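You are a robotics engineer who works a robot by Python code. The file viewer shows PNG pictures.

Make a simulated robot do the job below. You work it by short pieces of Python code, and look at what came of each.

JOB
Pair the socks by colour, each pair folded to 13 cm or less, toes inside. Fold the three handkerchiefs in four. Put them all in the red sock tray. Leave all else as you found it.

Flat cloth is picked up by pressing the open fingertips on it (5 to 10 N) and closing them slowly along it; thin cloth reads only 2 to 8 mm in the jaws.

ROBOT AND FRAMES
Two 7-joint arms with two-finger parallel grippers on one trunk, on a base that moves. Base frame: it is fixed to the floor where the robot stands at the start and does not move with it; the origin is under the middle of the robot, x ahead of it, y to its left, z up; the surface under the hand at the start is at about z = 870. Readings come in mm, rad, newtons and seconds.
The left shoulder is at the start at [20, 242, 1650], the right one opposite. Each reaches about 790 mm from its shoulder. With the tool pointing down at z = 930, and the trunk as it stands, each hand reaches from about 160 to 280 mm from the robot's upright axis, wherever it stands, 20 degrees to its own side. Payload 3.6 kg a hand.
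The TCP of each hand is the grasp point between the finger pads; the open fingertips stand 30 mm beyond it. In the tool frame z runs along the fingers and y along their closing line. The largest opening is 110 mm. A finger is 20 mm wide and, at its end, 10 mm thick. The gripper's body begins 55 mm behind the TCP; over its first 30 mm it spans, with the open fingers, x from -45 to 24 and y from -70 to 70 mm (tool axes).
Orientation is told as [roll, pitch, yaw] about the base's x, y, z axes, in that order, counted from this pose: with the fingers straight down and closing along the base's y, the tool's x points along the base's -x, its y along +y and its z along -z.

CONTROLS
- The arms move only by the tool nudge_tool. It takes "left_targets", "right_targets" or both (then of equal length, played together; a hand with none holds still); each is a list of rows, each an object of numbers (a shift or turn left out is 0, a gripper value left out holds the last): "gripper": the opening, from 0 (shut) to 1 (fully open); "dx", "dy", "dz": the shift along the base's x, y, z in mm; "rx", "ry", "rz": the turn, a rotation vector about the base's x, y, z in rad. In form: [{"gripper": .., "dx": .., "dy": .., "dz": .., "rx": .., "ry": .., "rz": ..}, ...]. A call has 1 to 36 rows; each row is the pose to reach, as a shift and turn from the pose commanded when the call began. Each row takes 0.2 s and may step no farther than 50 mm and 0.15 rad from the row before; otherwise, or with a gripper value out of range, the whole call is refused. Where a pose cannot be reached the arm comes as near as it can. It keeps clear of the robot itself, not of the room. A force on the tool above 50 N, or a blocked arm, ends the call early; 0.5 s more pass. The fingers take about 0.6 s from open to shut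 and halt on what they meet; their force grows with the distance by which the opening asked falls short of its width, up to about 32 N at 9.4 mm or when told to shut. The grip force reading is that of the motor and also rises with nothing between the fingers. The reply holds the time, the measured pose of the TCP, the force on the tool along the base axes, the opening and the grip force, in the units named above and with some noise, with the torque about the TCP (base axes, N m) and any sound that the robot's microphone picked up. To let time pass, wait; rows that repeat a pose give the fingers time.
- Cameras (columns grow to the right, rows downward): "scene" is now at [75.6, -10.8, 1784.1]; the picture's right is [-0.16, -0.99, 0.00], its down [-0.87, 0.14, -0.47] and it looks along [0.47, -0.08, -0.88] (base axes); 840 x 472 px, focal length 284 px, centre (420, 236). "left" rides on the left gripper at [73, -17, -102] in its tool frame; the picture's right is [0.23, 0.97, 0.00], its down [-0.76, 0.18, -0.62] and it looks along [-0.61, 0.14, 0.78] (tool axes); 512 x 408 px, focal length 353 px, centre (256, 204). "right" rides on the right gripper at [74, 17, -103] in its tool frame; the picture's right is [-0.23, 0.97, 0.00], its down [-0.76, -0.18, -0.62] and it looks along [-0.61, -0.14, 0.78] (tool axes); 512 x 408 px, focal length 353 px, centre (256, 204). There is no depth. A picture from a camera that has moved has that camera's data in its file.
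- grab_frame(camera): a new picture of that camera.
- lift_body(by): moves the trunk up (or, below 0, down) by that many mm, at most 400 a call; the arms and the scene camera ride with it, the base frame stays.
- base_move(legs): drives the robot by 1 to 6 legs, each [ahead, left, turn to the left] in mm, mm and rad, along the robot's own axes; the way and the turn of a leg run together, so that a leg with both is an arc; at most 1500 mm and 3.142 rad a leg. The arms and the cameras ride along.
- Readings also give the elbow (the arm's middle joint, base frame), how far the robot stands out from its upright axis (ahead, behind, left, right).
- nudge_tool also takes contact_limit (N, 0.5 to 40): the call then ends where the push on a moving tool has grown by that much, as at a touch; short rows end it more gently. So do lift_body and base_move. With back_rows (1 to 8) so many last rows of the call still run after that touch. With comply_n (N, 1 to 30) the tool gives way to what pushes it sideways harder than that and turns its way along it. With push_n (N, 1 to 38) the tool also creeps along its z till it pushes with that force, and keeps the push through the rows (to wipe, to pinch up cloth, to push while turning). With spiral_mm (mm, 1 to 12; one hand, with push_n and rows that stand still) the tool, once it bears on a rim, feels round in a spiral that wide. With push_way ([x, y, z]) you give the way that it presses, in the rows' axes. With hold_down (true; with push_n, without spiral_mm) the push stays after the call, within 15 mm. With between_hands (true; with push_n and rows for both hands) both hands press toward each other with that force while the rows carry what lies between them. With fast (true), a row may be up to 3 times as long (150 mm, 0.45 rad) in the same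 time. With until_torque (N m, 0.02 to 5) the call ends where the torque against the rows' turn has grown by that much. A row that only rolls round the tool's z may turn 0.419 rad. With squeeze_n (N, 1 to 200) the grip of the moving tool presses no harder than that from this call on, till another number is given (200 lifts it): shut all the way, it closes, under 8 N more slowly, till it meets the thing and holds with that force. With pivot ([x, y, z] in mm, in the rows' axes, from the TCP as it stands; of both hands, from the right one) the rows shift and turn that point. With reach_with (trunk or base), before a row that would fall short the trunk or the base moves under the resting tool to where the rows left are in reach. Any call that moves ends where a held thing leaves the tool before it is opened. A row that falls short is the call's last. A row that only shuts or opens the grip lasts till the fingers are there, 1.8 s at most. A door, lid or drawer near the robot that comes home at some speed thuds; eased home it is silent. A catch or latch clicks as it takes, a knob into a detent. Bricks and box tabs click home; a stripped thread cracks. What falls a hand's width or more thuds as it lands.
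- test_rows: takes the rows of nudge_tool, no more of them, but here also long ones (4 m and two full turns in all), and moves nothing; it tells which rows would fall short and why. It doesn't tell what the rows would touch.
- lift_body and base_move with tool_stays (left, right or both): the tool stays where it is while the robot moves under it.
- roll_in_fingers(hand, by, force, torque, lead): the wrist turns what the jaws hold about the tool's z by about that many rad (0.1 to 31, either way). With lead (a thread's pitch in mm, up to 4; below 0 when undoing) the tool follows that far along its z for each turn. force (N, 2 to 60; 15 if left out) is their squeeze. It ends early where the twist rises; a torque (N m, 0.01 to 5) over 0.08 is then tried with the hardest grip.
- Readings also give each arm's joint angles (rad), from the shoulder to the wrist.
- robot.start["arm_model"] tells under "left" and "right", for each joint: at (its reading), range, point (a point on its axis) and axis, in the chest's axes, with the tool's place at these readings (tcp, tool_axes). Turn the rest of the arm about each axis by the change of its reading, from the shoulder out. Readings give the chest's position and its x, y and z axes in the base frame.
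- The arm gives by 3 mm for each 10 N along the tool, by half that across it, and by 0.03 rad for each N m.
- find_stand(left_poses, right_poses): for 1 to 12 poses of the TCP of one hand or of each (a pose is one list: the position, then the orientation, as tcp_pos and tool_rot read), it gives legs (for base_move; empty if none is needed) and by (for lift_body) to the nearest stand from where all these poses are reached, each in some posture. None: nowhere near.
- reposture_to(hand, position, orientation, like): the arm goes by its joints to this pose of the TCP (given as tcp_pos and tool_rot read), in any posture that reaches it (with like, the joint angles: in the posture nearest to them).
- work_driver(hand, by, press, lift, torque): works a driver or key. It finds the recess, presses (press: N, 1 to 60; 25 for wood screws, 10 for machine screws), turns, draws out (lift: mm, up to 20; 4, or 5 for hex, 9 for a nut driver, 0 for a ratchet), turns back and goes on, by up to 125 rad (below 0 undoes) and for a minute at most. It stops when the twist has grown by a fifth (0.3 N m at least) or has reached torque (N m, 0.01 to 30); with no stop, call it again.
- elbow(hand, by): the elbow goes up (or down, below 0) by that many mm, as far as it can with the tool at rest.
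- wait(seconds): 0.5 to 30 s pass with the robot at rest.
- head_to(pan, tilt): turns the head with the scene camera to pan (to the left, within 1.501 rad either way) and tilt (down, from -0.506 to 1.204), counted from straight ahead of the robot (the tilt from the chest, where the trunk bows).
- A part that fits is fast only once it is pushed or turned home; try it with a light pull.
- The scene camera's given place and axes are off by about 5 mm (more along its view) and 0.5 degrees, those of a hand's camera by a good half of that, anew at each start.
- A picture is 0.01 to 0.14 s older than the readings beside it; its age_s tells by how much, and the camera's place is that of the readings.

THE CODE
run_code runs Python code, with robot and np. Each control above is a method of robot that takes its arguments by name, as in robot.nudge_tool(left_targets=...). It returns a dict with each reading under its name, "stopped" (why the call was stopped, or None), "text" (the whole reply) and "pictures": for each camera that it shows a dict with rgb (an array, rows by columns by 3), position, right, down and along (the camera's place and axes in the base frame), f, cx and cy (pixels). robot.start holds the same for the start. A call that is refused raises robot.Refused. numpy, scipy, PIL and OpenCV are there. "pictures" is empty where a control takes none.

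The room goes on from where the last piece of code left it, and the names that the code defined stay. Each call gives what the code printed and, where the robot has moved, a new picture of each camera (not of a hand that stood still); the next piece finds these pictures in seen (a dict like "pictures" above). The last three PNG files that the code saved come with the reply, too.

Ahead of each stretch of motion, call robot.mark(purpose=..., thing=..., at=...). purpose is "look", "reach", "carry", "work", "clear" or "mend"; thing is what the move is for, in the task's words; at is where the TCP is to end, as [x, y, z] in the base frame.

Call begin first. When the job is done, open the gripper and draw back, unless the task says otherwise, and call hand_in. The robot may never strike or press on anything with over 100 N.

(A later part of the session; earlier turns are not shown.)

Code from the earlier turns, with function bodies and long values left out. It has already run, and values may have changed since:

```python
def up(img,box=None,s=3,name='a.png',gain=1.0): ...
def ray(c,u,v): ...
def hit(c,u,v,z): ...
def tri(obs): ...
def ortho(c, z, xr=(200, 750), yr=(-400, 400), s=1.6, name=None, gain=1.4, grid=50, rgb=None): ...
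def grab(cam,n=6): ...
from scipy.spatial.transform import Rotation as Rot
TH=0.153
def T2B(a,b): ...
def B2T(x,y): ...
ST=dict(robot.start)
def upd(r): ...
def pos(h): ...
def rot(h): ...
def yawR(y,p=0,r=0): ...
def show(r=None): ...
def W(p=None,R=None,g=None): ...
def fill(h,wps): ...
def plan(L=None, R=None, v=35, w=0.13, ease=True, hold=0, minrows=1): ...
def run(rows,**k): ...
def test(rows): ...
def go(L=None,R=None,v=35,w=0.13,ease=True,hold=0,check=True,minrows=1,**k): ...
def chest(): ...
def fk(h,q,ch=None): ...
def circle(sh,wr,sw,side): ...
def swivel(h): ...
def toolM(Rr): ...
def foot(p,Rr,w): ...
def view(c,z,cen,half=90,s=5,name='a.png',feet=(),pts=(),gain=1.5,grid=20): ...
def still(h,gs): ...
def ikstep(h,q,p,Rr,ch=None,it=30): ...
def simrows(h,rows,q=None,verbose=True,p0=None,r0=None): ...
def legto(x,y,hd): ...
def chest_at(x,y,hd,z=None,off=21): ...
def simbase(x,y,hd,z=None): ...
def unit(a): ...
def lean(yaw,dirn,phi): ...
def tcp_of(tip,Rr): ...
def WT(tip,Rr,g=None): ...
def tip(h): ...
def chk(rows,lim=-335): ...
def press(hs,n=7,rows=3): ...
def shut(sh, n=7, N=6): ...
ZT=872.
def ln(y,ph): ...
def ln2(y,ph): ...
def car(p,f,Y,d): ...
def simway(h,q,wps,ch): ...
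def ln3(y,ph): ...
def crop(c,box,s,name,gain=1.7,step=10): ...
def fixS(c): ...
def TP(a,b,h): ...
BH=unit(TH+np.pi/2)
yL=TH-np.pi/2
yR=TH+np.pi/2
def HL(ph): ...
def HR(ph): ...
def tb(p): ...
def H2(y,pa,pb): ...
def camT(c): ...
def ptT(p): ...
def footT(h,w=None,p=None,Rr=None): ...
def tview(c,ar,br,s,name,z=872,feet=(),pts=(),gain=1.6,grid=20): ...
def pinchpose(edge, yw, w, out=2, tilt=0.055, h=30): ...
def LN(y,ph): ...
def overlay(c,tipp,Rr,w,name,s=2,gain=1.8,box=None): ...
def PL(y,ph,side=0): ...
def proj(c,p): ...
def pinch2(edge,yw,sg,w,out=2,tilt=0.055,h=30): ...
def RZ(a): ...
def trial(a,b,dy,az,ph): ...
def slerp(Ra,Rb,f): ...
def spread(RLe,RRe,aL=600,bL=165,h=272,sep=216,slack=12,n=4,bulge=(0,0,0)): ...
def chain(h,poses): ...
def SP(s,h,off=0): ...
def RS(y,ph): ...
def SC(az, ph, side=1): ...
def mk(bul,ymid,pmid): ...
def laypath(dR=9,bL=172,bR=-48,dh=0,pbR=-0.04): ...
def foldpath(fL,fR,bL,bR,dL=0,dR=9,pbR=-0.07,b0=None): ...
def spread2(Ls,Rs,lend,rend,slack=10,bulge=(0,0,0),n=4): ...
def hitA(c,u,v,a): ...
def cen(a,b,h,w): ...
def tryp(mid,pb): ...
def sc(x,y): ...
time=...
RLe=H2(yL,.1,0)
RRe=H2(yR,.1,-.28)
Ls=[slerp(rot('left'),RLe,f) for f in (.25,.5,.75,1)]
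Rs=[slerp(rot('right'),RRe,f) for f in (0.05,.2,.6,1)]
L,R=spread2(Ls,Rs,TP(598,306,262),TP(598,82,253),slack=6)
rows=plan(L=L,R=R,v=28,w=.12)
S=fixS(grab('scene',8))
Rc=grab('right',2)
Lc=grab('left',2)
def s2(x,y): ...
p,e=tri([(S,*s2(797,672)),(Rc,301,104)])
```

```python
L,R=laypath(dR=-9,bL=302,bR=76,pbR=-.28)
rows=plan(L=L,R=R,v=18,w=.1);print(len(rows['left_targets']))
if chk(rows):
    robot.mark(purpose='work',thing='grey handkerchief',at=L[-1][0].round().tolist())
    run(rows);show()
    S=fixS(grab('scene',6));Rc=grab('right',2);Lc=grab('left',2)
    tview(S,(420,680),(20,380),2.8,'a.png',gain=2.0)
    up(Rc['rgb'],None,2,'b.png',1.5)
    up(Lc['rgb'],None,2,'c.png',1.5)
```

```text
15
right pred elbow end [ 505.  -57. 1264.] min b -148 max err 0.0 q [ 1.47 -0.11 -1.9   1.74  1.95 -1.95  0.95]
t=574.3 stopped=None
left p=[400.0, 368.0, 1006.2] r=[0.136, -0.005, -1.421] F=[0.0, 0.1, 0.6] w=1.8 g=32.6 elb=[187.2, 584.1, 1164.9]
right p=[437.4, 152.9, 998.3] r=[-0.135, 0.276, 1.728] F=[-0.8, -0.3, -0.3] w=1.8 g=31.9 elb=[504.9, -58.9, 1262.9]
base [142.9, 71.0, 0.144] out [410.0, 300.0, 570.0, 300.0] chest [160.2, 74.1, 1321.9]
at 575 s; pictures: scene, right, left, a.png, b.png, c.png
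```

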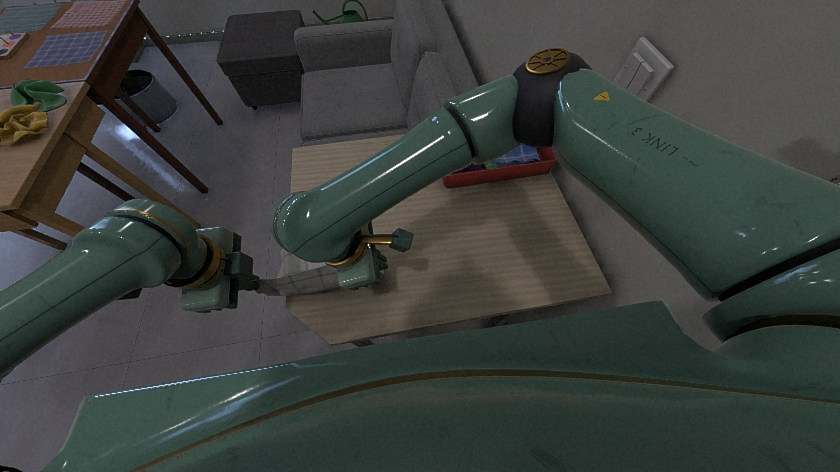

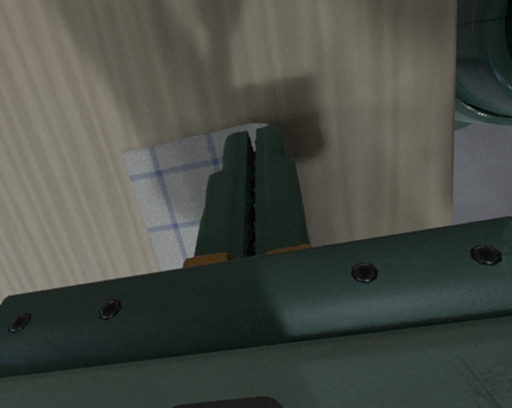

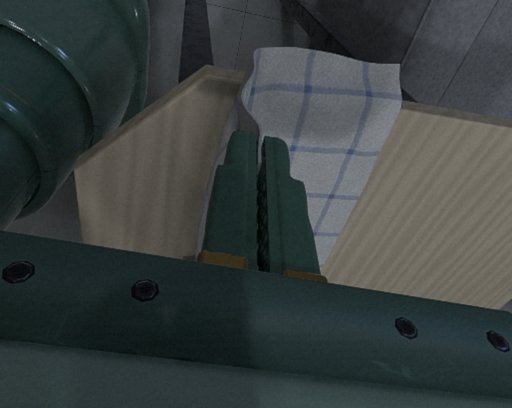

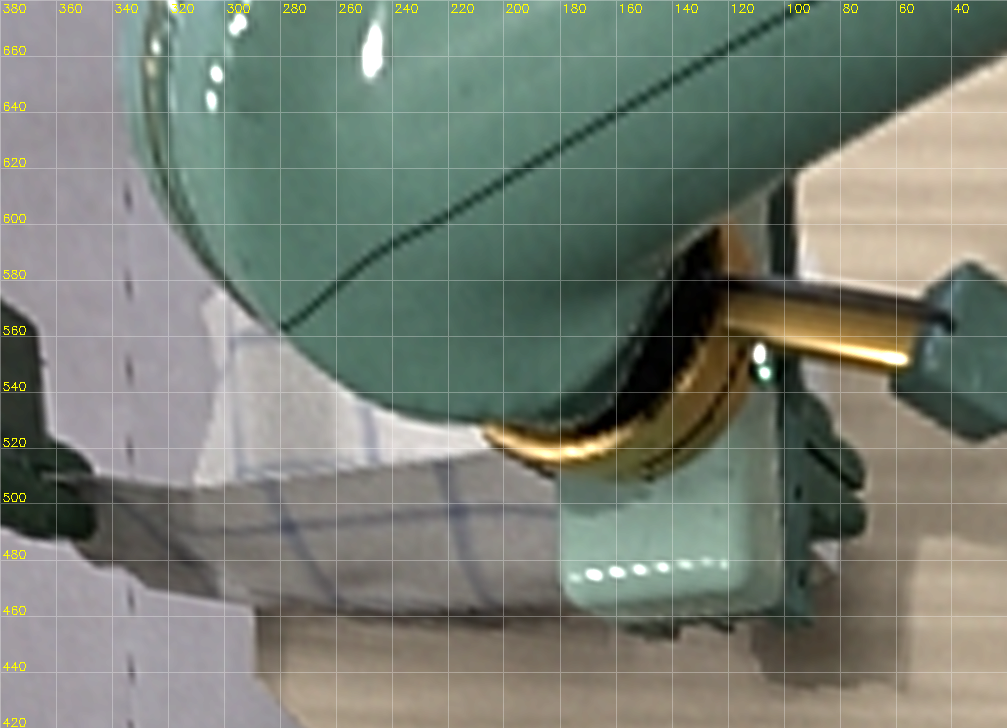

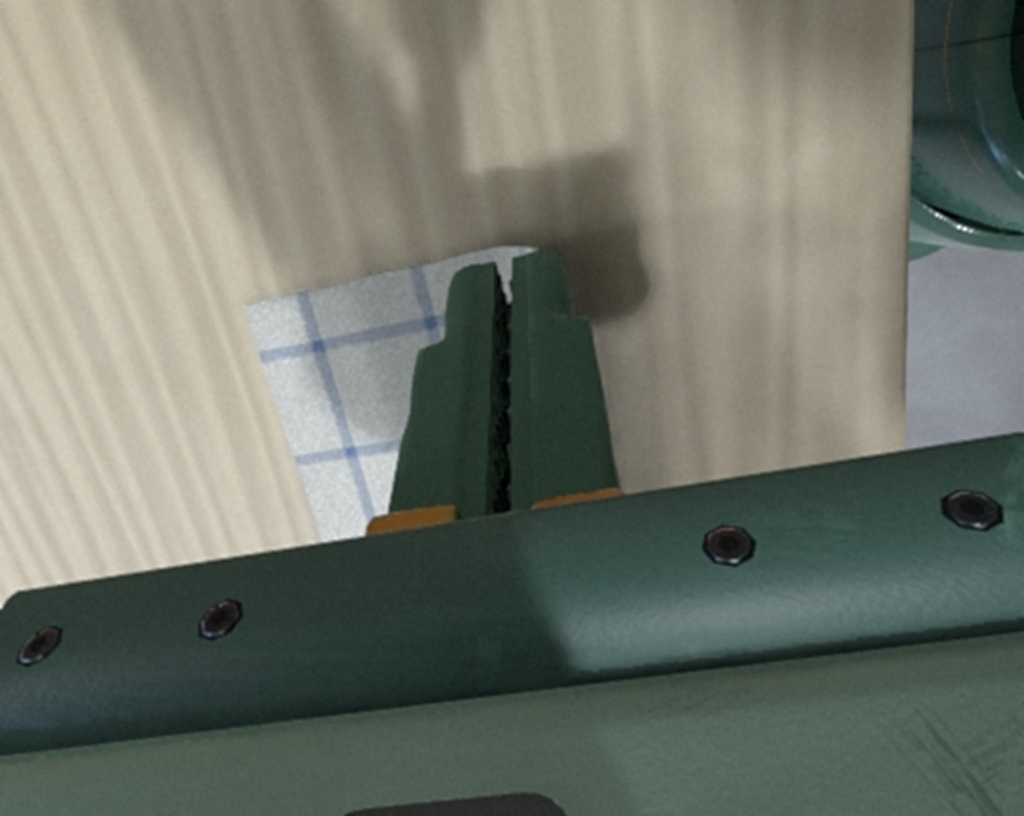

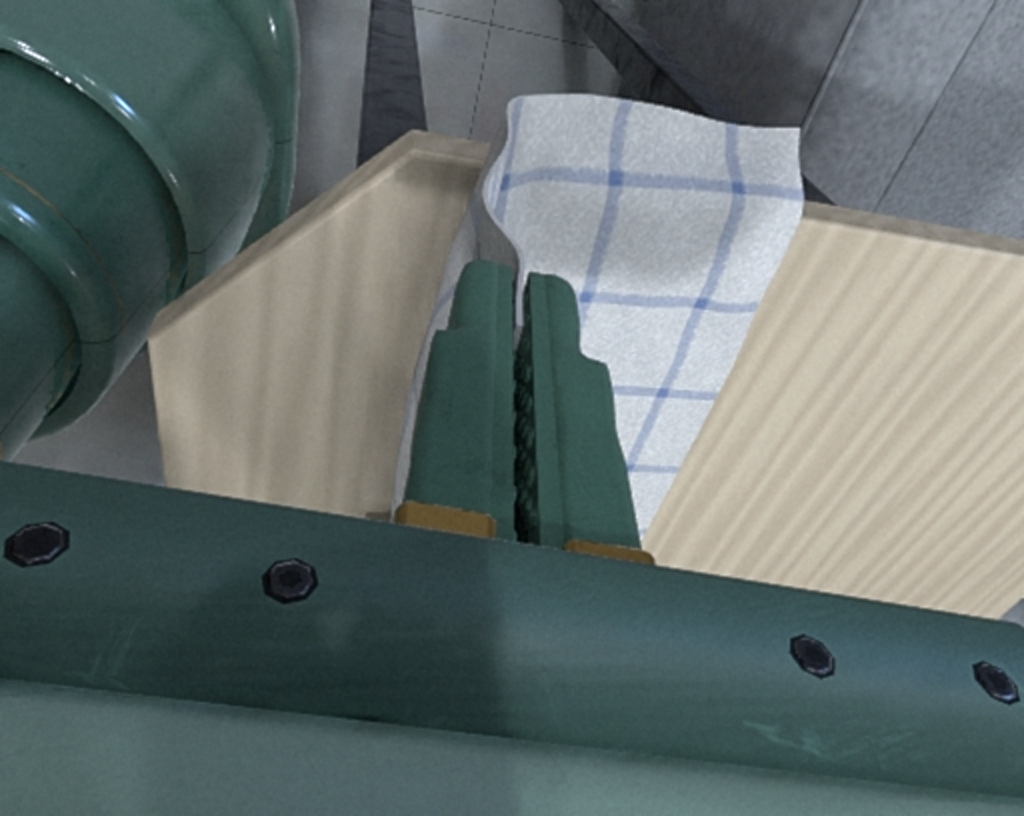

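```python
for n,c,uv in [('FR',Rc,(122.5,152)),('R1',Rc,(130,178)),('R2',Rc,(148,230)),('Re1',Rc,(151,146)),('Re2',Rc,(208,133)),('FL',Lc,(399.5,64)),('Ledge',Lc,(401,101)),('L1',Lc,(401,96)),('L2',Lc,(378,154)),('L3',Lc,(358,198)),('L4',Lc,(341,234)),('Le1',Lc,(365,62)),('Le2',Lc,(312,50)),('Le3',Lc,(258,48))]:
    print(n,np.round(np.r_[B2T(*hit(c,*uv,ZT+2)[:2])],1))
print(tb(tip('left')),tb(tip('right')))
```

```text
FR [586.7  89.3]
R1 [587.8 110.5]
R2 [587.3 157.3]
Re1 [561.8  87.8]
Re2 [515.2  84.4]
FL [565.1 325.1]
Ledge [579.8 300.7]
L1 [577.8 304.2]
L2 [583.2 255. ]
L3 [585.7 208.6]
L4 [587.5 163. ]
Le1 [540.2 321.8]
Le2 [501.5 322.3]
Le3 [466.7 316.8]
[455. 303. 104.] [460.  76.  98.]
at 575 s; pictures: none, as the robot has not moved
```

```python
L,R=foldpath(577,587,317,91.5,dL=-1,dR=-7,pbR=-.28)
for l,r_ in zip(L,R): print(tb(l[0]+toolM(l[1])[:,2]*30),tb(r_[0]+toolM(r_[1])[:,2]*30))
# keep the tilted right fingertip off the table
R[-1]=WT(TP(587-19-7,91.5,13),H2(yR,-.26,-.28))
rows=plan(L=L,R=R,v=16,w=.1);print(len(rows['left_targets']))
if chk(rows):
    robot.mark(purpose='work',thing='grey handkerchief',at=L[-1][0].round().tolist())
    run(rows);show()
    S=fixS(grab('scene',6));Rc=grab('right',2);Lc=grab('left',2)
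    tview(S,(420,680),(20,380),2.8,'a.png',gain=2.0)
    up(Rc['rgb'],None,2,'b.png',1.5)
    up(Lc['rgb'],None,2,'c.png',1.5)
```

```text
[460. 310.  97.] [470.  84.  91.]
[488. 316.  70.] [495.  90.  65.]
[513. 317.  45.] [519.  92.  42.]
[537. 317.  25.] [542.  92.  23.]
[557. 317.  12.] [561.  92.  12.]
11
right pred elbow end [ 438.   18. 1195.] min b -134 max err 0.0 q [ 1.17 -0.39 -1.71  0.48  2.01 -1.95  0.03]
t=577.3 stopped=None
left p=[510.4, 398.7, 913.1] r=[-0.255, 0.005, -1.417] F=[-0.2, -0.4, 0.0] w=1.8 g=32.2 elb=[289.1, 509.9, 1122.0]
right p=[546.9, 184.9, 912.9] r=[0.255, 0.281, 1.724] F=[-0.8, -0.3, -0.3] w=1.8 g=32.0 elb=[440.0, 16.1, 1194.9]
base [142.9, 70.9, 0.144] out [520.0, 300.0, 490.0, 310.0] chest [160.3, 73.9, 1321.5]
at 577 s; pictures: scene, right, left, a.png, b.png, c.png
```

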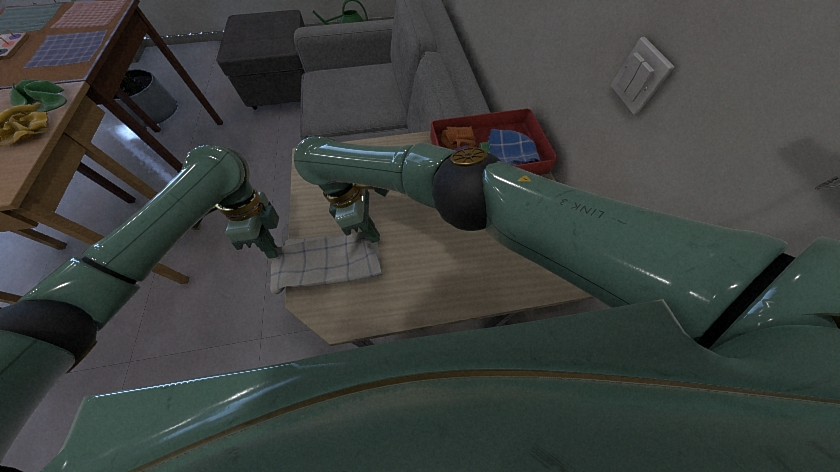

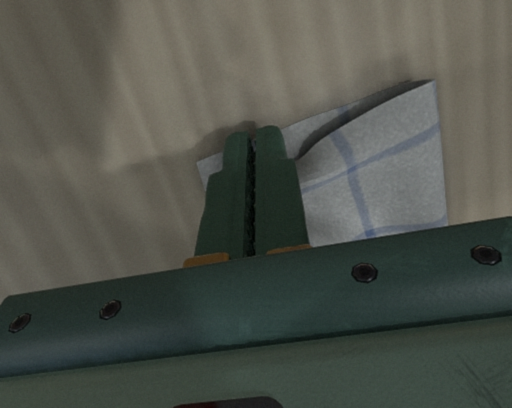

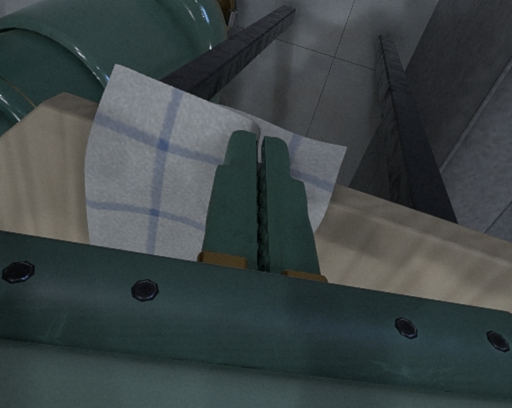

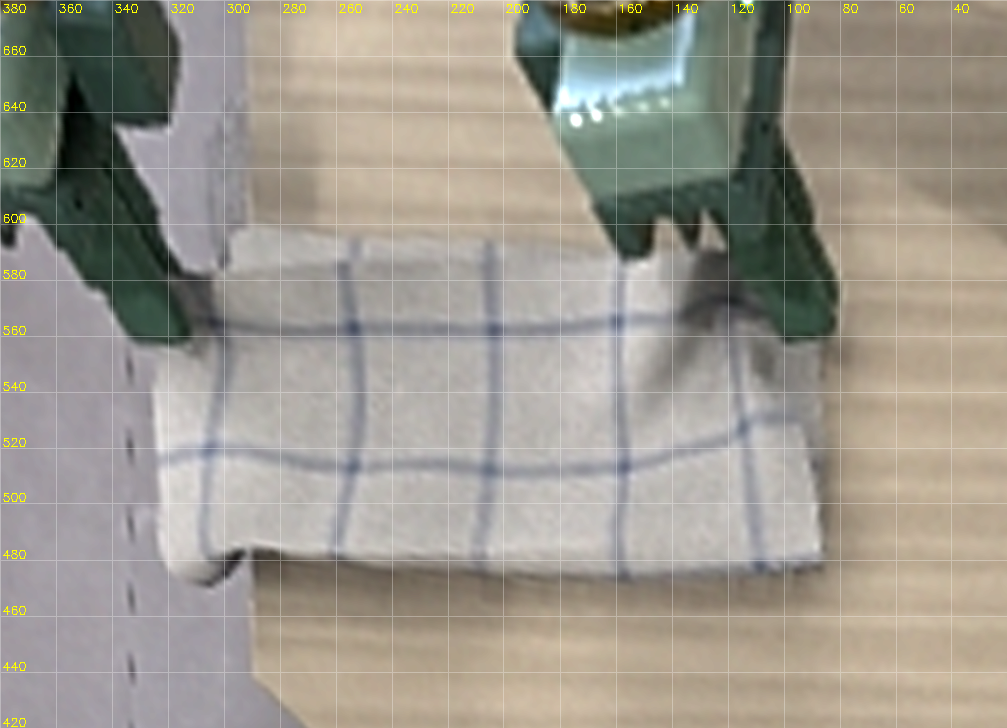

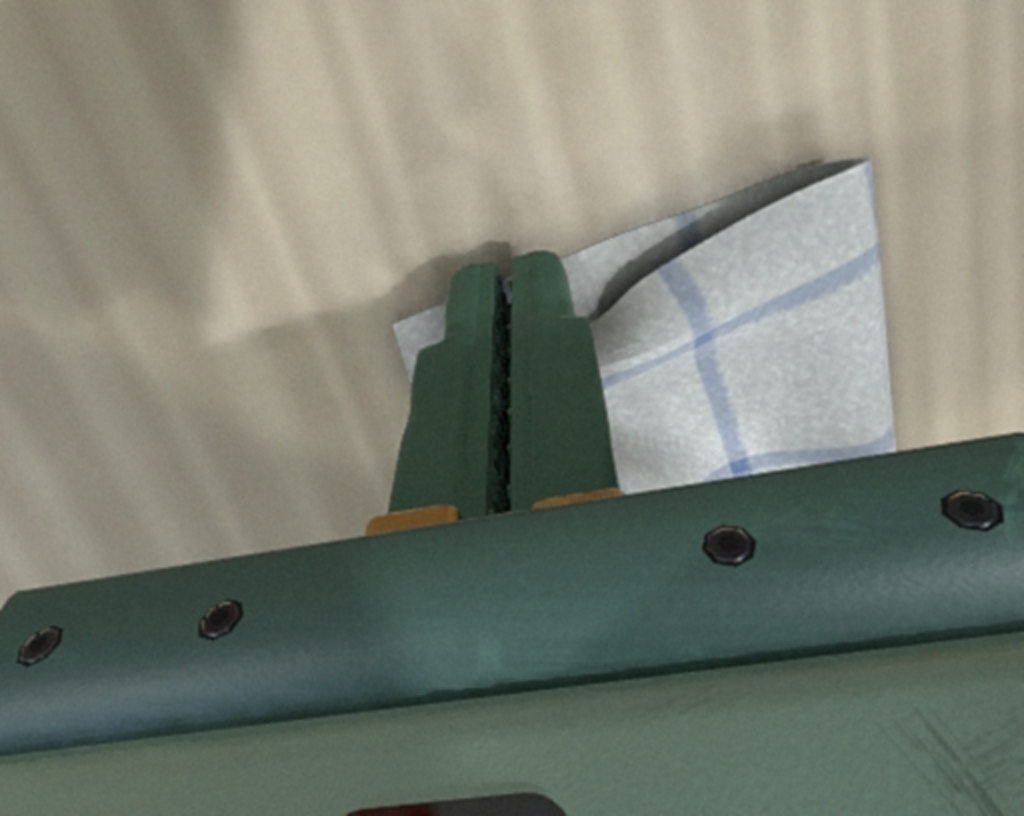

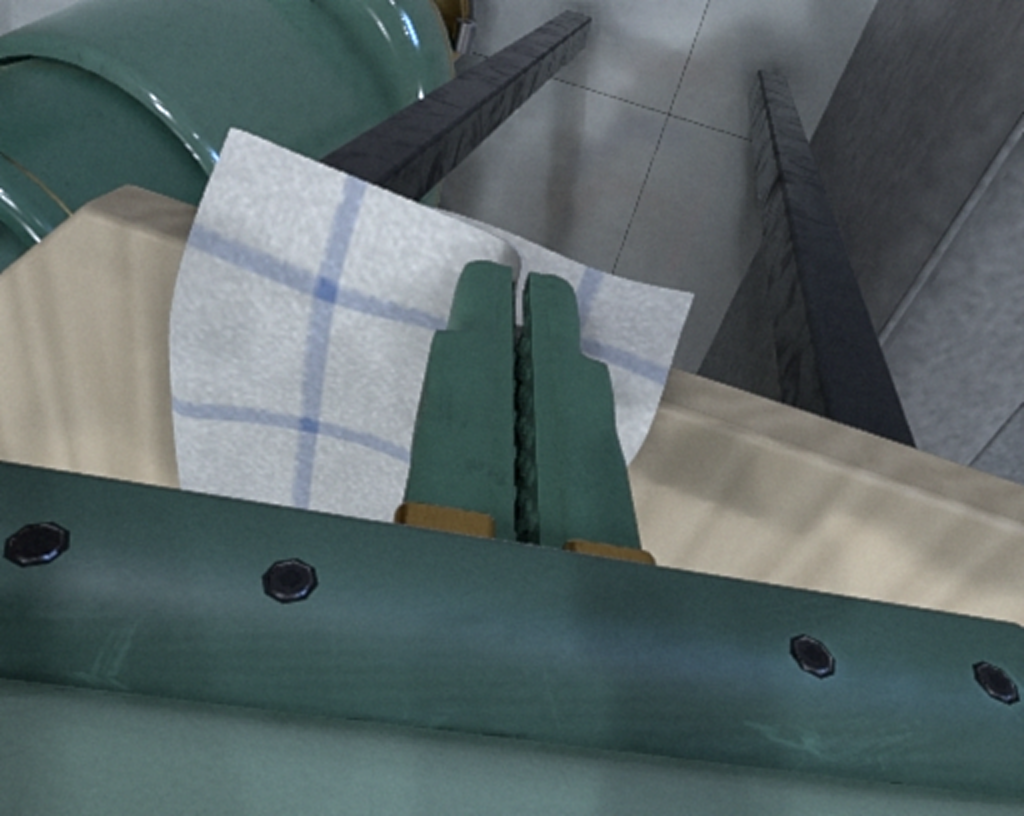

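```python
for n,c,uv in [('FR',Rc,(196,161.5)),('NR',Rc,(434,80)),('lowline',Rc,(344,106)),('topline',Rc,(333,131))]:
    print(n,[tb(hit(c,*uv,ZT+h)) for h in (2,10,20)])
for n,c,uv in [('FL',Lc,(346.5,147)),('FLline',Lc,(296,135)),('FL1',Lc,(333,190)),('NL',Lc,(115.5,64)),('topline',Lc,(178,90))]:
    print(n,[tb(hit(c,*uv,ZT+h)) for h in (-20,-10,0,10,20)])
def so(a,b): return proj(S,TP(a,b,0))
print(tri([(S,*so(517,306)),(Lc,163,144.5)]),tb(tri([(S,*so(517,306)),(Lc,163,144.5)])[0]))
print(tb(tri([(S,*so(513,254)),(Lc,155,212)])[0]))
crop(S,(255,220,395,305),7,'a.png',2.0,10)
```

```text
FR [array([588.,  91.,   2.]), array([587.,  89.,  10.]), array([587.,  87.,  20.])]
NR [array([470.,  90.,   2.]), array([476.,  89.,  10.]), array([483.,  86.,  20.])]
lowline [array([516.,  88.,   2.]), array([519.,  87.,  10.]), array([523.,  85.,  20.])]
topline [array([523.,  98.,   2.]), array([526.,  96.,  10.]), array([529.,  93.,  20.])]
FL [array([596., 317., -20.]), array([594., 321., -10.]), array([593., 326.,   0.]), array([592., 330.,  10.]), array([590., 335.,  20.])]
FLline [array([570., 315., -20.]), array([571., 319., -10.]), array([571., 324.,   0.]), array([571., 328.,  10.]), array([571., 333.,  20.])]
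FL1 [array([599., 291., -20.]), array([597., 297., -10.]), array([595., 303.,   0.]), array([594., 309.,  10.]), array([592., 315.,  20.])]
NL [array([472., 320., -20.]), array([478., 324., -10.]), array([484., 328.,   0.]), array([491., 333.,  10.]), array([497., 337.,  20.])]
topline [array([507., 317., -20.]), array([511., 322., -10.]), array([515., 326.,   0.]), array([519., 331.,  10.]), array([523., 335.,  20.])]
(array([461.30285533, 376.71179006, 880.42020551]), [np.float64(0.2), np.float64(0.2)]) [513. 302.   8.]
[511. 253.   3.]
at 577 s; pictures: a.png
```

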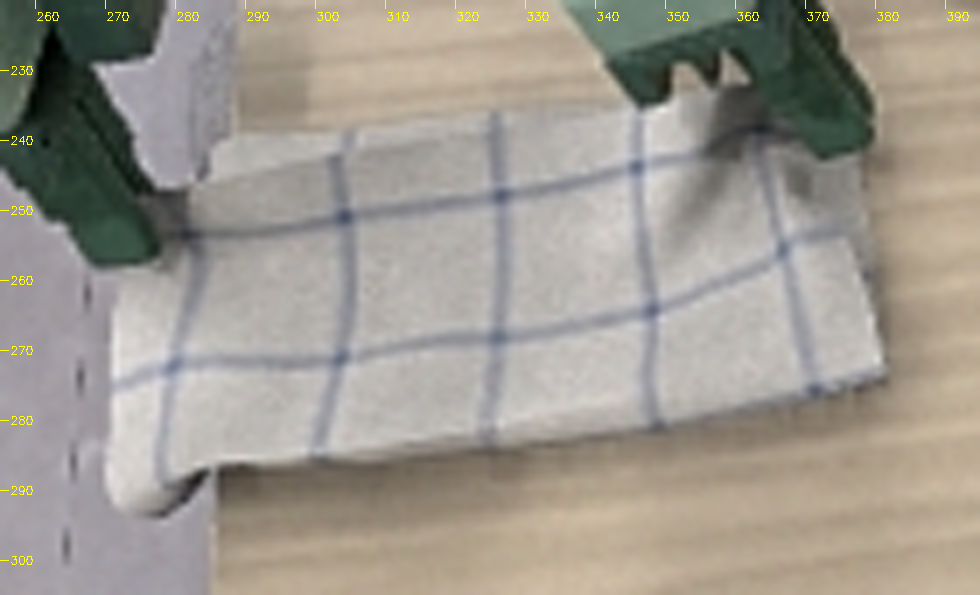

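```python
RL0=H2(yL,-.26,0);RR0=H2(yR,-.26,-.28)
L=[WT(TP(565,317,12),RL0,0),WT(TP(568,317,12),RL0,14),WT(TP(585,317,13),RL0,22),WT(TP(599,318,23),H2(yL,-.22,0),26),WT(TP(602,335,62),H2(-1.2,-.1,-.15),32),WT(TP(575,365,55),H2(-.55,0,-.6),42),WT(TP(537,362,6),LN(TH,1.12),50)]
R=[WT(TP(561,91.5,13),RR0,0),WT(TP(563,91.5,13),RR0,14),WT(TP(580,91.5,14),RR0,22),WT(TP(594,91,25),H2(yR,-.22,-.25),26),WT(TP(600,65,70),H2(1.5,-.1,-.15),30),WT(TP(585,-20,110),H2(.85,0,-.05),34),WT(TP(560,-100,130),H2(TH,.05,0),36)]
chain('left',L);chain('right',R)
rows=plan(L=L,R=R,v=[8,3,9,10,25,35,35],w=.135);print(len(rows['left_targets']),chk(rows))
print([round(r['gripper']*110) for r in rows['left_targets']])
```

```text
left [573. 317.  41.] [ 0.71  0.63 -0.86  1.46  1.79 -2.2  -0.2 ] 0.0 elb [368. 455. 250.]
left [576. 317.  41.] [ 0.72  0.62 -0.86  1.44  1.79 -2.2  -0.21] 0.0 elb [370. 453. 251.]
left [593. 317.  42.] [ 0.76  0.58 -0.85  1.36  1.78 -2.21 -0.25] 0.0 elb [382. 442. 253.]
left [606. 318.  52.] [ 0.77  0.58 -0.84  1.36  1.76 -2.2  -0.27] 0.0 elb [386. 442. 256.]
left [605. 339.  92.] [ 0.71  0.73 -0.72  1.54  1.82 -2.07 -0.15] 0.0 elb [359. 483. 268.]
left [575. 382.  80.] [ 0.42  0.89 -0.44  1.48  2.06 -1.7  -0.04] 0.0 elb [289. 525. 266.]
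left [537. 389.  19.] [ 0.37  0.77 -0.46  0.96  2.61 -1.84  0.14] 0.0 elb [288. 498. 235.]
right [569. 100.  41.] [ 1.17 -0.39 -1.71  0.48  2.01 -1.95  0.03] 0.0 elb [436. -49. 323.]
right [571. 100.  41.] [ 1.17 -0.4  -1.7   0.44  2.   -1.95  0.01] 2.9 elb [434. -46. 323.]
right [588. 100.  42.] [ 1.15 -0.4  -1.61  0.22  1.9  -1.94 -0.13] 73.5 elb [434. -46. 323.]
right [601.  98.  53.] [ 1.18 -0.4  -1.57  0.24  1.86 -1.91 -0.16] 54.7 elb [438. -46. 330.]
right [603.  69. 100.] [ 1.27 -0.06 -1.57  1.06  1.91 -1.94  0.43] 0.0 elb [ 479. -148.  340.]
right [585. -19. 140.] [ 1.37  0.35 -1.61  1.63  1.88 -1.82  1.17] 0.0 elb [ 480. -276.  370.]
right [ 559. -100.  160.] [ 1.42  0.67 -1.65  1.95  1.82 -1.71  1.82] 0.0 elb [ 444. -366.  393.]
right hand would fall short: row 4, 5, 6 (row 4: joint 2 at its end (1 is at the shoulder); short by 10.0 mm and 0.0 rad; another posture of the arm reaches the last pose; with reach_with the robot looks for a place from which the rows are in reach)
21 False
[0, 8, 16, 21, 23, 26, 28, 31, 33, 35, 37, 38, 40, 42, 43, 44, 46, 47, 48, 49, 50]
at 577 s; pictures: scene
```

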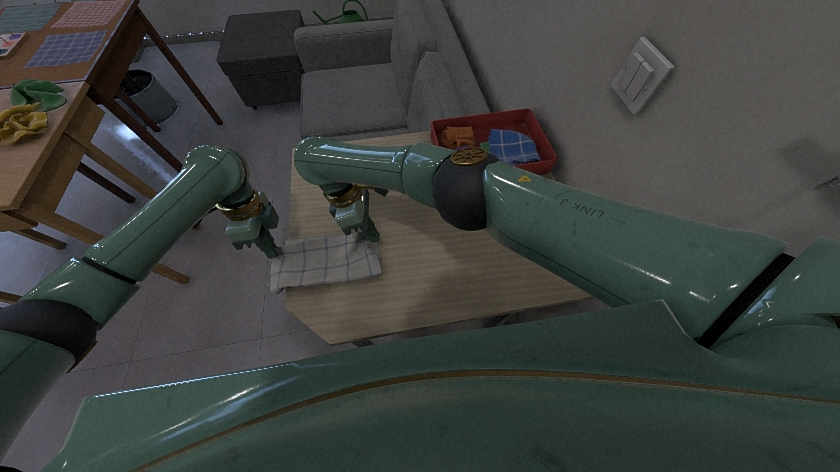

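```python
R=[WT(TP(561,91.5,13),RR0,0),WT(TP(563,91.5,13),H2(yR,-.25,-.26),14),WT(TP(580,92,14),H2(yR,-.18,-.18),22),WT(TP(594,91,25),H2(yR,-.13,-.13),26),WT(TP(602,68,70),H2(1.5,-.05,-.08),30),WT(TP(612,-5,105),H2(.85,0,0),34),WT(TP(620,-70,115),H2(TH,.05,0),36)]
chain('right',R)
rows=plan(L=L,R=R,v=[5,3,9,10,25,35,35],w=.135);print(len(rows['left_targets']))
print([round(r['gripper']*110) for r in rows['left_targets']])
if chk(rows):
    robot.mark(purpose='clear',thing='grey handkerchief',at=L[-1][0].round().tolist())
    run(rows);show()
    S=fixS(grab('scene',6));Rc=grab('right',2);Lc=grab('left',2)
    tview(S,(420,680),(20,380),2.8,'a.png',gain=2.0)
    up(Lc['rgb'],None,2,'c.png',1.5)
```

```text
right [569. 100.  41.] [ 1.17 -0.39 -1.71  0.48  2.01 -1.95  0.03] 0.0 elb [436. -49. 323.]
right [570.  99.  41.] [ 1.17 -0.36 -1.7   0.54  2.   -1.93  0.04] 0.0 elb [441. -59. 322.]
right [585.  97.  43.] [ 1.2  -0.26 -1.7   0.7   1.94 -1.81  0.03] 0.0 elb [455. -87. 324.]
right [598.  95.  54.] [ 1.23 -0.19 -1.69  0.81  1.9  -1.76  0.03] 0.0 elb [ 465. -107.  330.]
right [603.  70. 100.] [ 1.34 -0.   -1.69  1.17  1.9  -1.74  0.39] 0.0 elb [ 487. -165.  358.]
right [612.  -5. 135.] [ 1.45  0.3  -1.72  1.49  1.9  -1.62  1.01] 0.0 elb [ 489. -259.  390.]
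right [619. -70. 145.] [ 1.52  0.48 -1.78  1.64  1.86 -1.54  1.64] 0.0 elb [ 475. -315.  411.]
22
[0, 0, 13, 18, 22, 24, 27, 29, 32, 34, 35, 37, 39, 41, 42, 43, 45, 46, 47, 48, 49, 50]
right pred elbow end [ 517. -239. 1284.] min b -315 max err 0.0 q [ 1.52  0.48 -1.79  1.64  1.86 -1.54  1.64]
t=582.3 stopped=None
left p=[471.1, 467.0, 891.0] r=[-1.124, 0.002, 0.156] F=[-0.5, -0.4, 0.8] w=50.8 g=0.1 elb=[207.9, 534.1, 1106.0]
right p=[622.3, 25.5, 1016.7] r=[-0.002, -0.046, 0.155] F=[-0.9, -0.5, -0.3] w=35.9 g=0.0 elb=[517.0, -238.0, 1282.9]
base [142.9, 71.0, 0.144] out [520.0, 300.0, 560.0, 430.0] chest [160.3, 73.9, 1321.6]
at 582 s; pictures: scene, right, left, a.png, c.png
```

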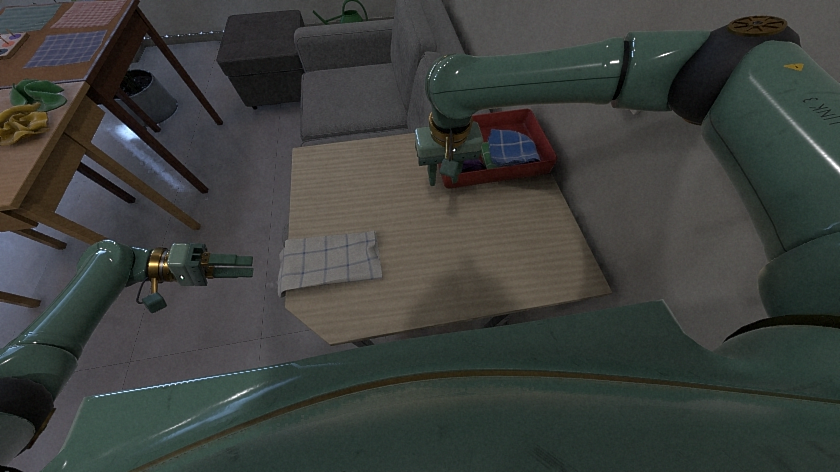

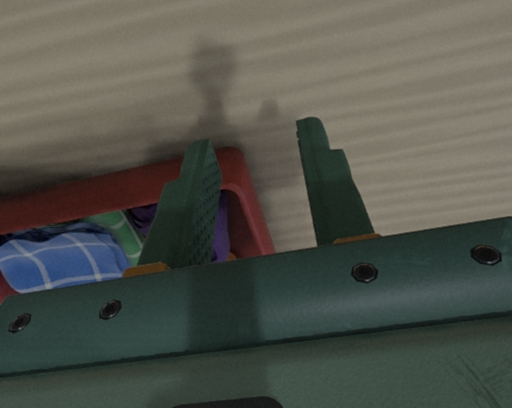

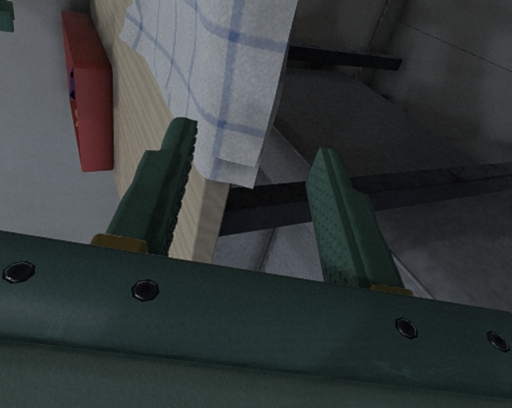

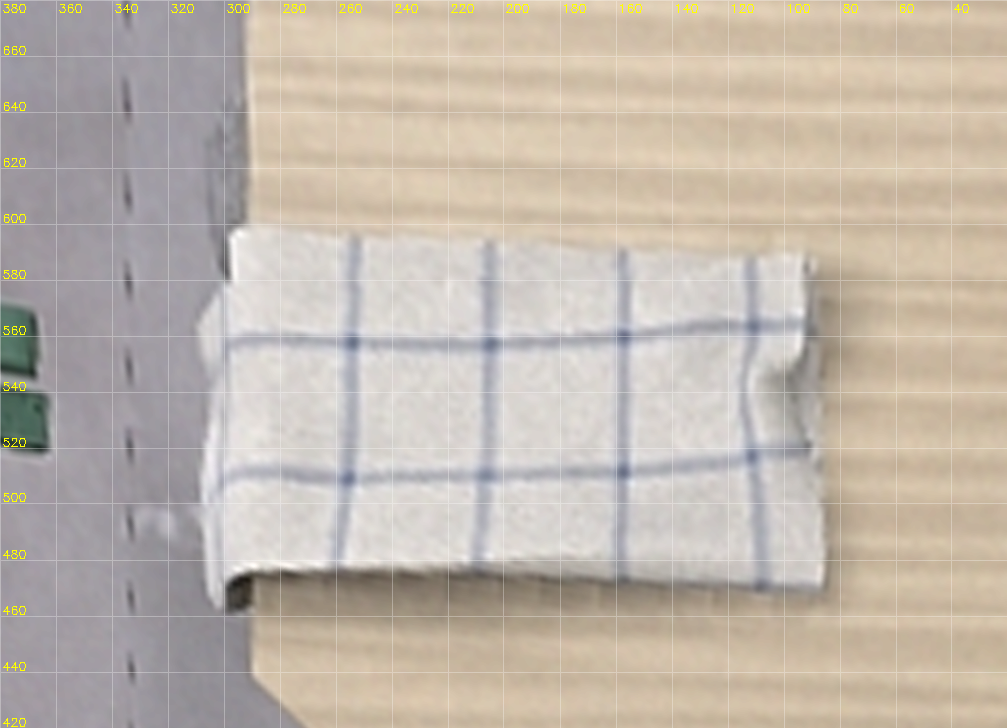

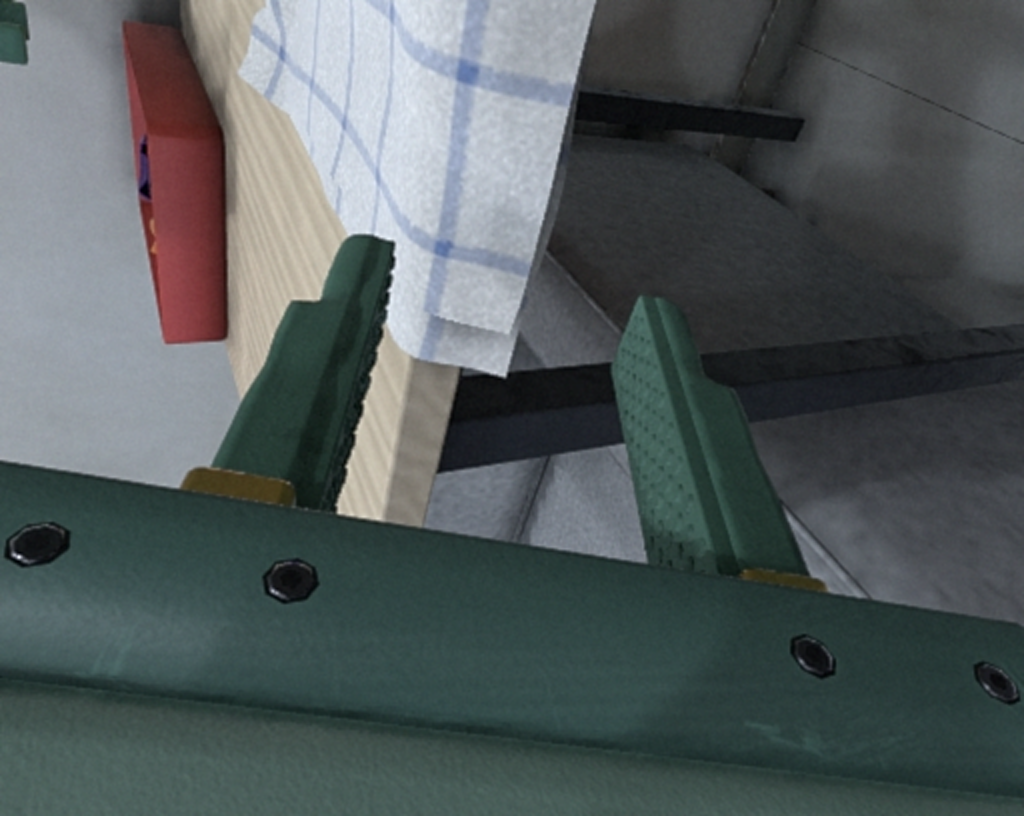

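```python
S=fixS(grab('scene',10));Lc=grab('left',4)
crop(S,(268,228,308,302),13,'a.png',1.9,5)
crop(Lc,(170,0,330,210),4.5,'b.png',1.5,10)
for n,uv,a in [('x2',(234,36),512),('e2',(285,48),512),('x1',(222,124),560),('e1',(264,134),560),('ctop',(256,166),584),('clow',(253,187),594)]:
    print(n,[tb(hitA(Lc,*uv,a+d)) for d in (-6,0,6)])
```

```text
x2 [array([506., 312.,   1.]), array([512., 290., -10.]), array([518., 267., -21.])]
e2 [array([506., 321., -23.]), array([512., 300., -37.]), array([518., 280., -51.])]
x1 [array([554., 309.,  -3.]), array([560., 299.,  -8.]), array([566., 288., -14.])]
e1 [array([554., 321., -25.]), array([560., 311., -31.]), array([566., 301., -38.])]
ctop [array([578., 319., -27.]), array([584., 311., -32.]), array([590., 303., -38.])]
clow [array([588., 327., -23.]), array([594., 320., -28.]), array([600., 313., -33.])]
at 582 s; pictures: a.png, b.png
```

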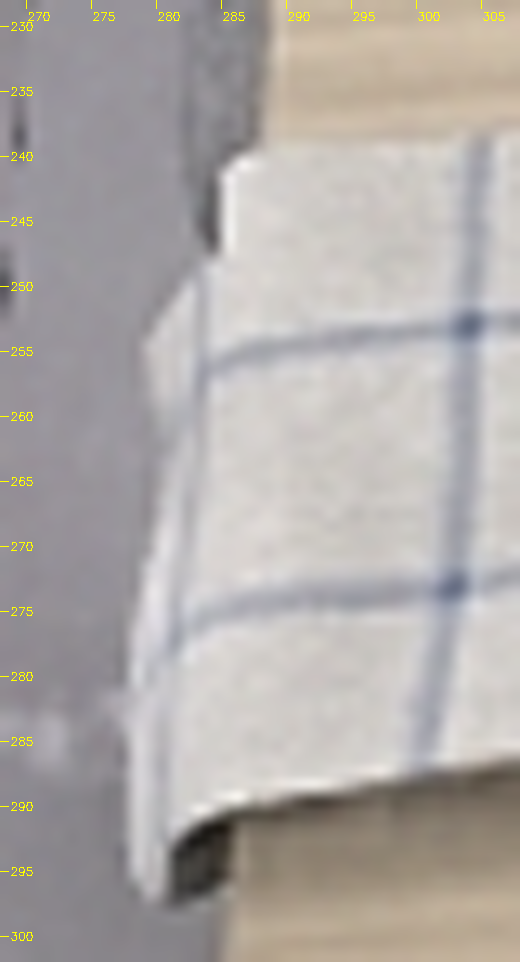

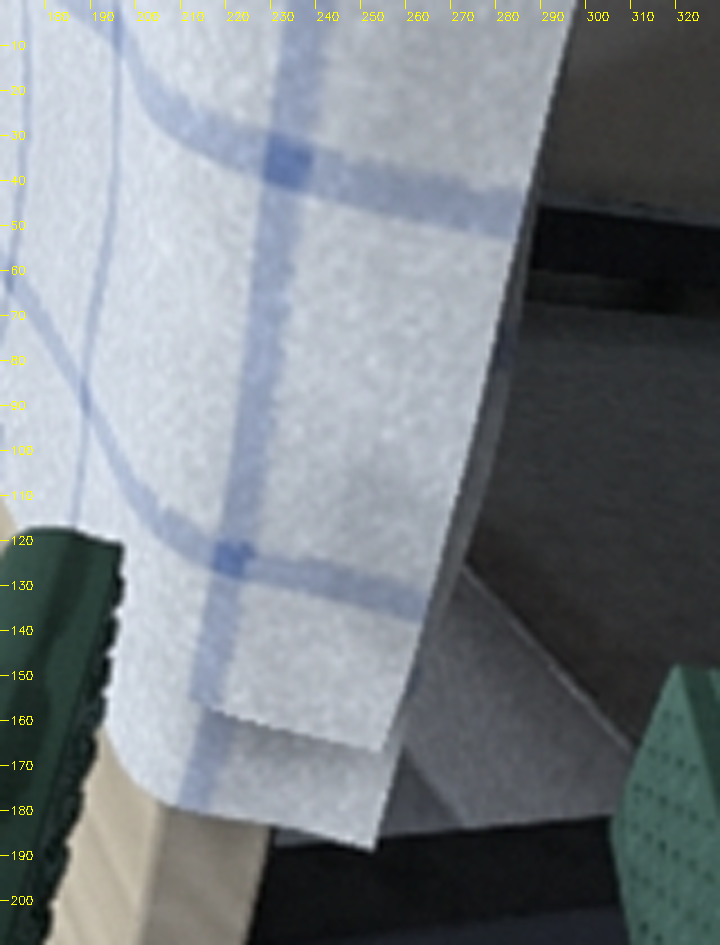

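```python
for n,s_,l_ in [('x1',(282.9,256),(221.5,124)),('x2',(280.8,277.5),(233.5,36)),('ctop',(278.5,254),(255,166)),('e2',(277.5,283),(285,48)),('l1top',(283,248.5),(214,156))]:
    p,e=tri([(S,*s_),(Lc,*l_)]);print(n,np.round(np.r_[B2T(*p[:2]),p[2]-ZT],1),e)
for uv in [(205,182),(197,258),(229,184),(213,258)]:
    o,d=ray(Lc,*uv)
    print(uv,[tb(o+d*(b-o@BH)/(d@BH)) for b in (290,293,296)])
print(B2T(*tip('left')[:2]), toolM(LN(TH,1.17)).round(2))
```

```text
x1 [559.4 302.6  -5.4] [np.float64(1.6), np.float64(1.6)]
x2 [508.2 303.8  -3. ] [np.float64(0.0), np.float64(0.0)]
ctop [577.  321.6 -23.9] [np.float64(1.0), np.float64(1.0)]
e2 [506.1 319.8 -24.1] [np.float64(0.4), np.float64(0.4)]
l1top [579.7 303.7  -4.5] [np.float64(0.2), np.float64(0.2)]
(205, 182) [array([611., 290.,  -8.]), array([608., 293.,  -7.]), array([606., 296.,  -5.])]
(197, 258) [array([693., 290., -13.]), array([689., 293., -12.]), array([685., 296., -10.])]
(229, 184) [array([614., 290., -27.]), array([612., 293., -26.]), array([609., 296., -24.])]
(213, 258) [array([697., 290., -28.]), array([693., 293., -27.]), array([689., 296., -25.])]
[536.82455863 362.69220249] [[-0.99 -0.06  0.14]
 [-0.15  0.39 -0.91]
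 [ 0.   -0.92 -0.39]]
at 582 s; pictures: none, as the robot has not moved
```

```python
Rs_=LN(TH,1.17);Ms=toolM(Rs_)
def lowtip(b,h,w,a=534): return WT(TP(a,b,h)-Ms[:,1]*max(w,3)/2,Rs_,w)
Lw=[lowtip(335,-39,54),lowtip(299.5,-43,54),lowtip(299.5,-18,38),lowtip(301,-3,20),lowtip(301.5,4,0)]
rows=plan(L=Lw,v=[20,16,12,8,6],w=.1,hold=1);print(len(rows['left_targets']),test(rows))
robot.mark(purpose='reach',thing='grey handkerchief overhanging end',at=Lw[-1][0].round().tolist())
run(rows,contact_limit=None) if False else run(rows)
show()
S=fixS(grab('scene',6));Lc=grab('left',2)
tview(S,(420,680),(20,380),2.8,'a.png',gain=2.0)
up(Lc['rgb'],None,2,'c.png',1.5)
```

```text
10 every row is in reach
t=584.5 stopped=None
left p=[477.6, 406.0, 889.1] r=[-1.169, -0.004, 0.155] F=[-0.1, -0.6, 0.7] w=3.7 g=3.3 elb=[195.1, 520.0, 1089.0]
right p=[622.2, 25.5, 1016.6] r=[-0.002, -0.046, 0.155] F=[-0.9, -0.6, -0.2] w=35.9 g=0.1 elb=[517.0, -238.0, 1282.9]
base [142.9, 71.0, 0.144] out [520.0, 300.0, 520.0, 430.0] chest [160.3, 73.8, 1321.6]
at 585 s; pictures: scene, left, a.png, c.png
```

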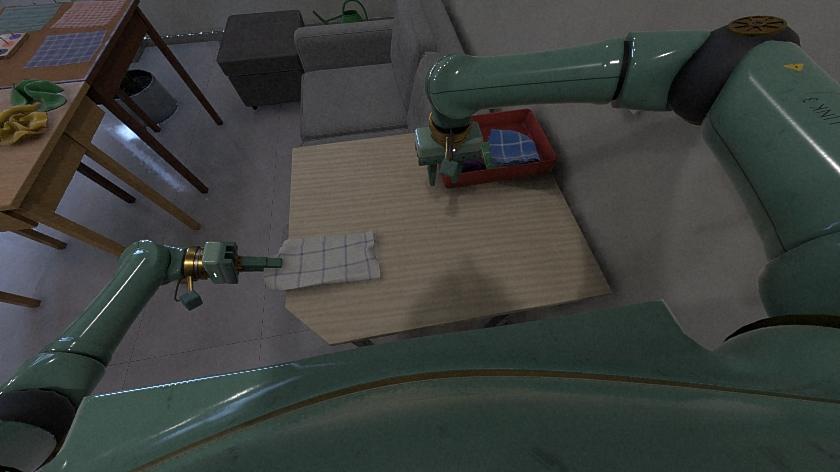

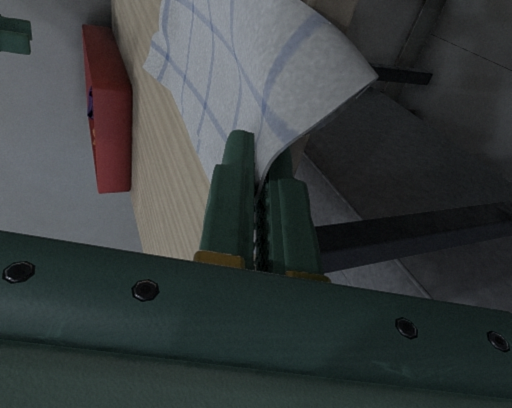

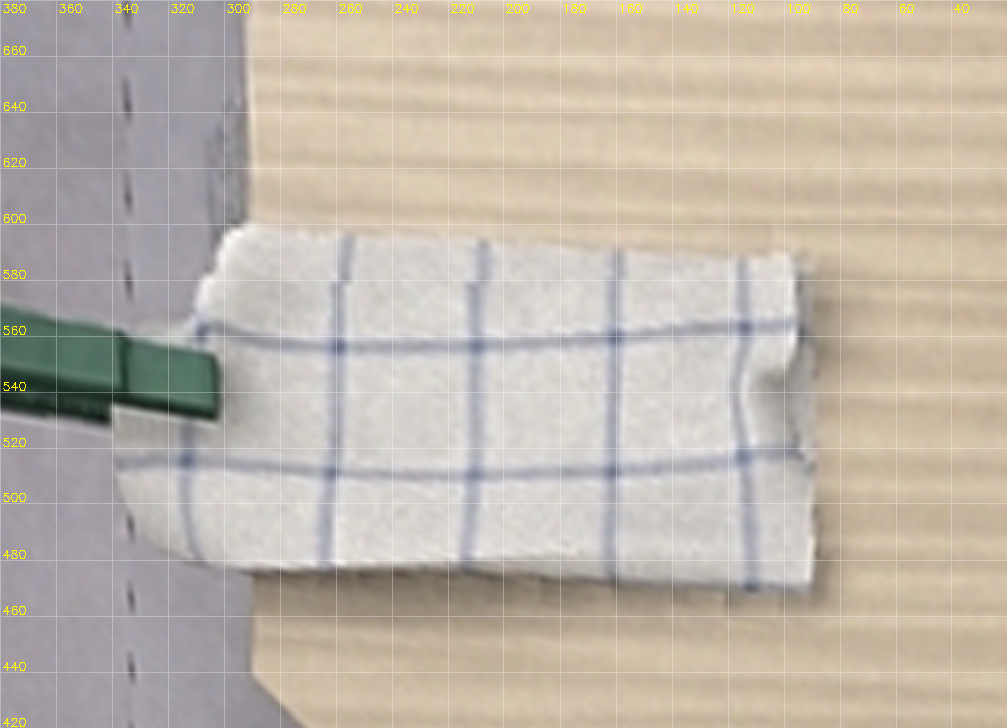

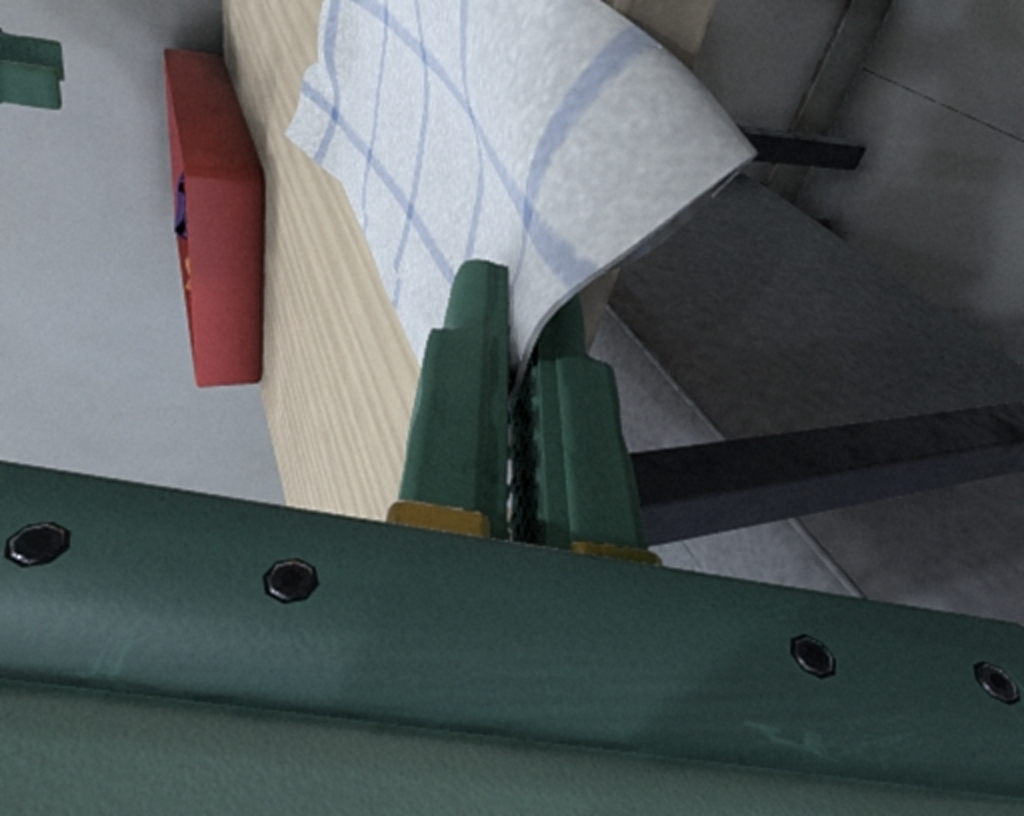

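```python
axf=unit(TH-.04)
def RF(l): return Rot.from_rotvec(axf*(1.17-l))*Rs_
print((RF(0)*LN(TH,1e-6).inv()).as_rotvec().round(3))
base=[(298,20,1.08),(287,42,.88),(266,68,.62),(238,88,.32),(200,94,.08),(168,70,-.08),(141,47,-.2),(124,33,-.27),(110,22,-.35),(101,15,-.42)]
k=90/105;Lw=[]
for b,h,l in base:
    b2=212+(b-196.5)*k;h2=max(h*k+1,15.5)
    Lw.append(WT(TP(534-(302-b2)*.04,b2,h2),RF(l),0))
print([tb(w[0]+toolM(w[1])[:,2]*30) for w in Lw])
rows=plan(L=Lw,v=18,w=.11);print(len(rows['left_targets']),test(rows))
Lrel=[WT(TP(527,127,16),RF(-.42),22),WT(TP(526,103,18),RF(-.36),24),WT(TP(526,86,28),RF(-.28),26)]
print(test(plan(L=Lw+Lrel,v=35,w=.14)))
if 'short' not in test(rows):
    robot.mark(purpose='work',thing='grey handkerchief',at=Lw[-1][0].round().tolist())
    run(rows);show()
    S=fixS(grab('scene',6));Lc=grab('left',2)
    tview(S,(420,680),(20,380),2.8,'a.png',gain=2.0)
    up(Lc['rgb'],None,2,'c.png',1.5)
```

```text
[ 0.005 -0.037 -0.024]
[array([534., 299.,  18.]), array([534., 290.,  37.]), array([533., 272.,  59.]), array([532., 248.,  76.]), array([531., 215.,  82.]), array([529., 188.,  61.]), array([528., 164.,  41.]), array([528., 150.,  29.]), array([527., 138.,  20.]), array([527., 130.,  16.])]
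18 every row is in reach
every row is in reach
t=588.6 stopped=None
left p=[502.1, 196.5, 914.2] r=[0.424, -0.035, 0.11] F=[-0.1, 0.2, 0.5] w=3.7 g=3.2 elb=[382.9, 378.0, 1126.9]
right p=[622.3, 25.5, 1016.7] r=[-0.002, -0.046, 0.157] F=[-0.8, -0.7, -0.1] w=35.9 g=0.0 elb=[517.0, -238.0, 1282.9]
base [142.9, 71.0, 0.144] out [520.0, 300.0, 330.0, 430.0] chest [160.4, 73.4, 1320.6]
at 589 s; pictures: scene, left, a.png, c.png
```

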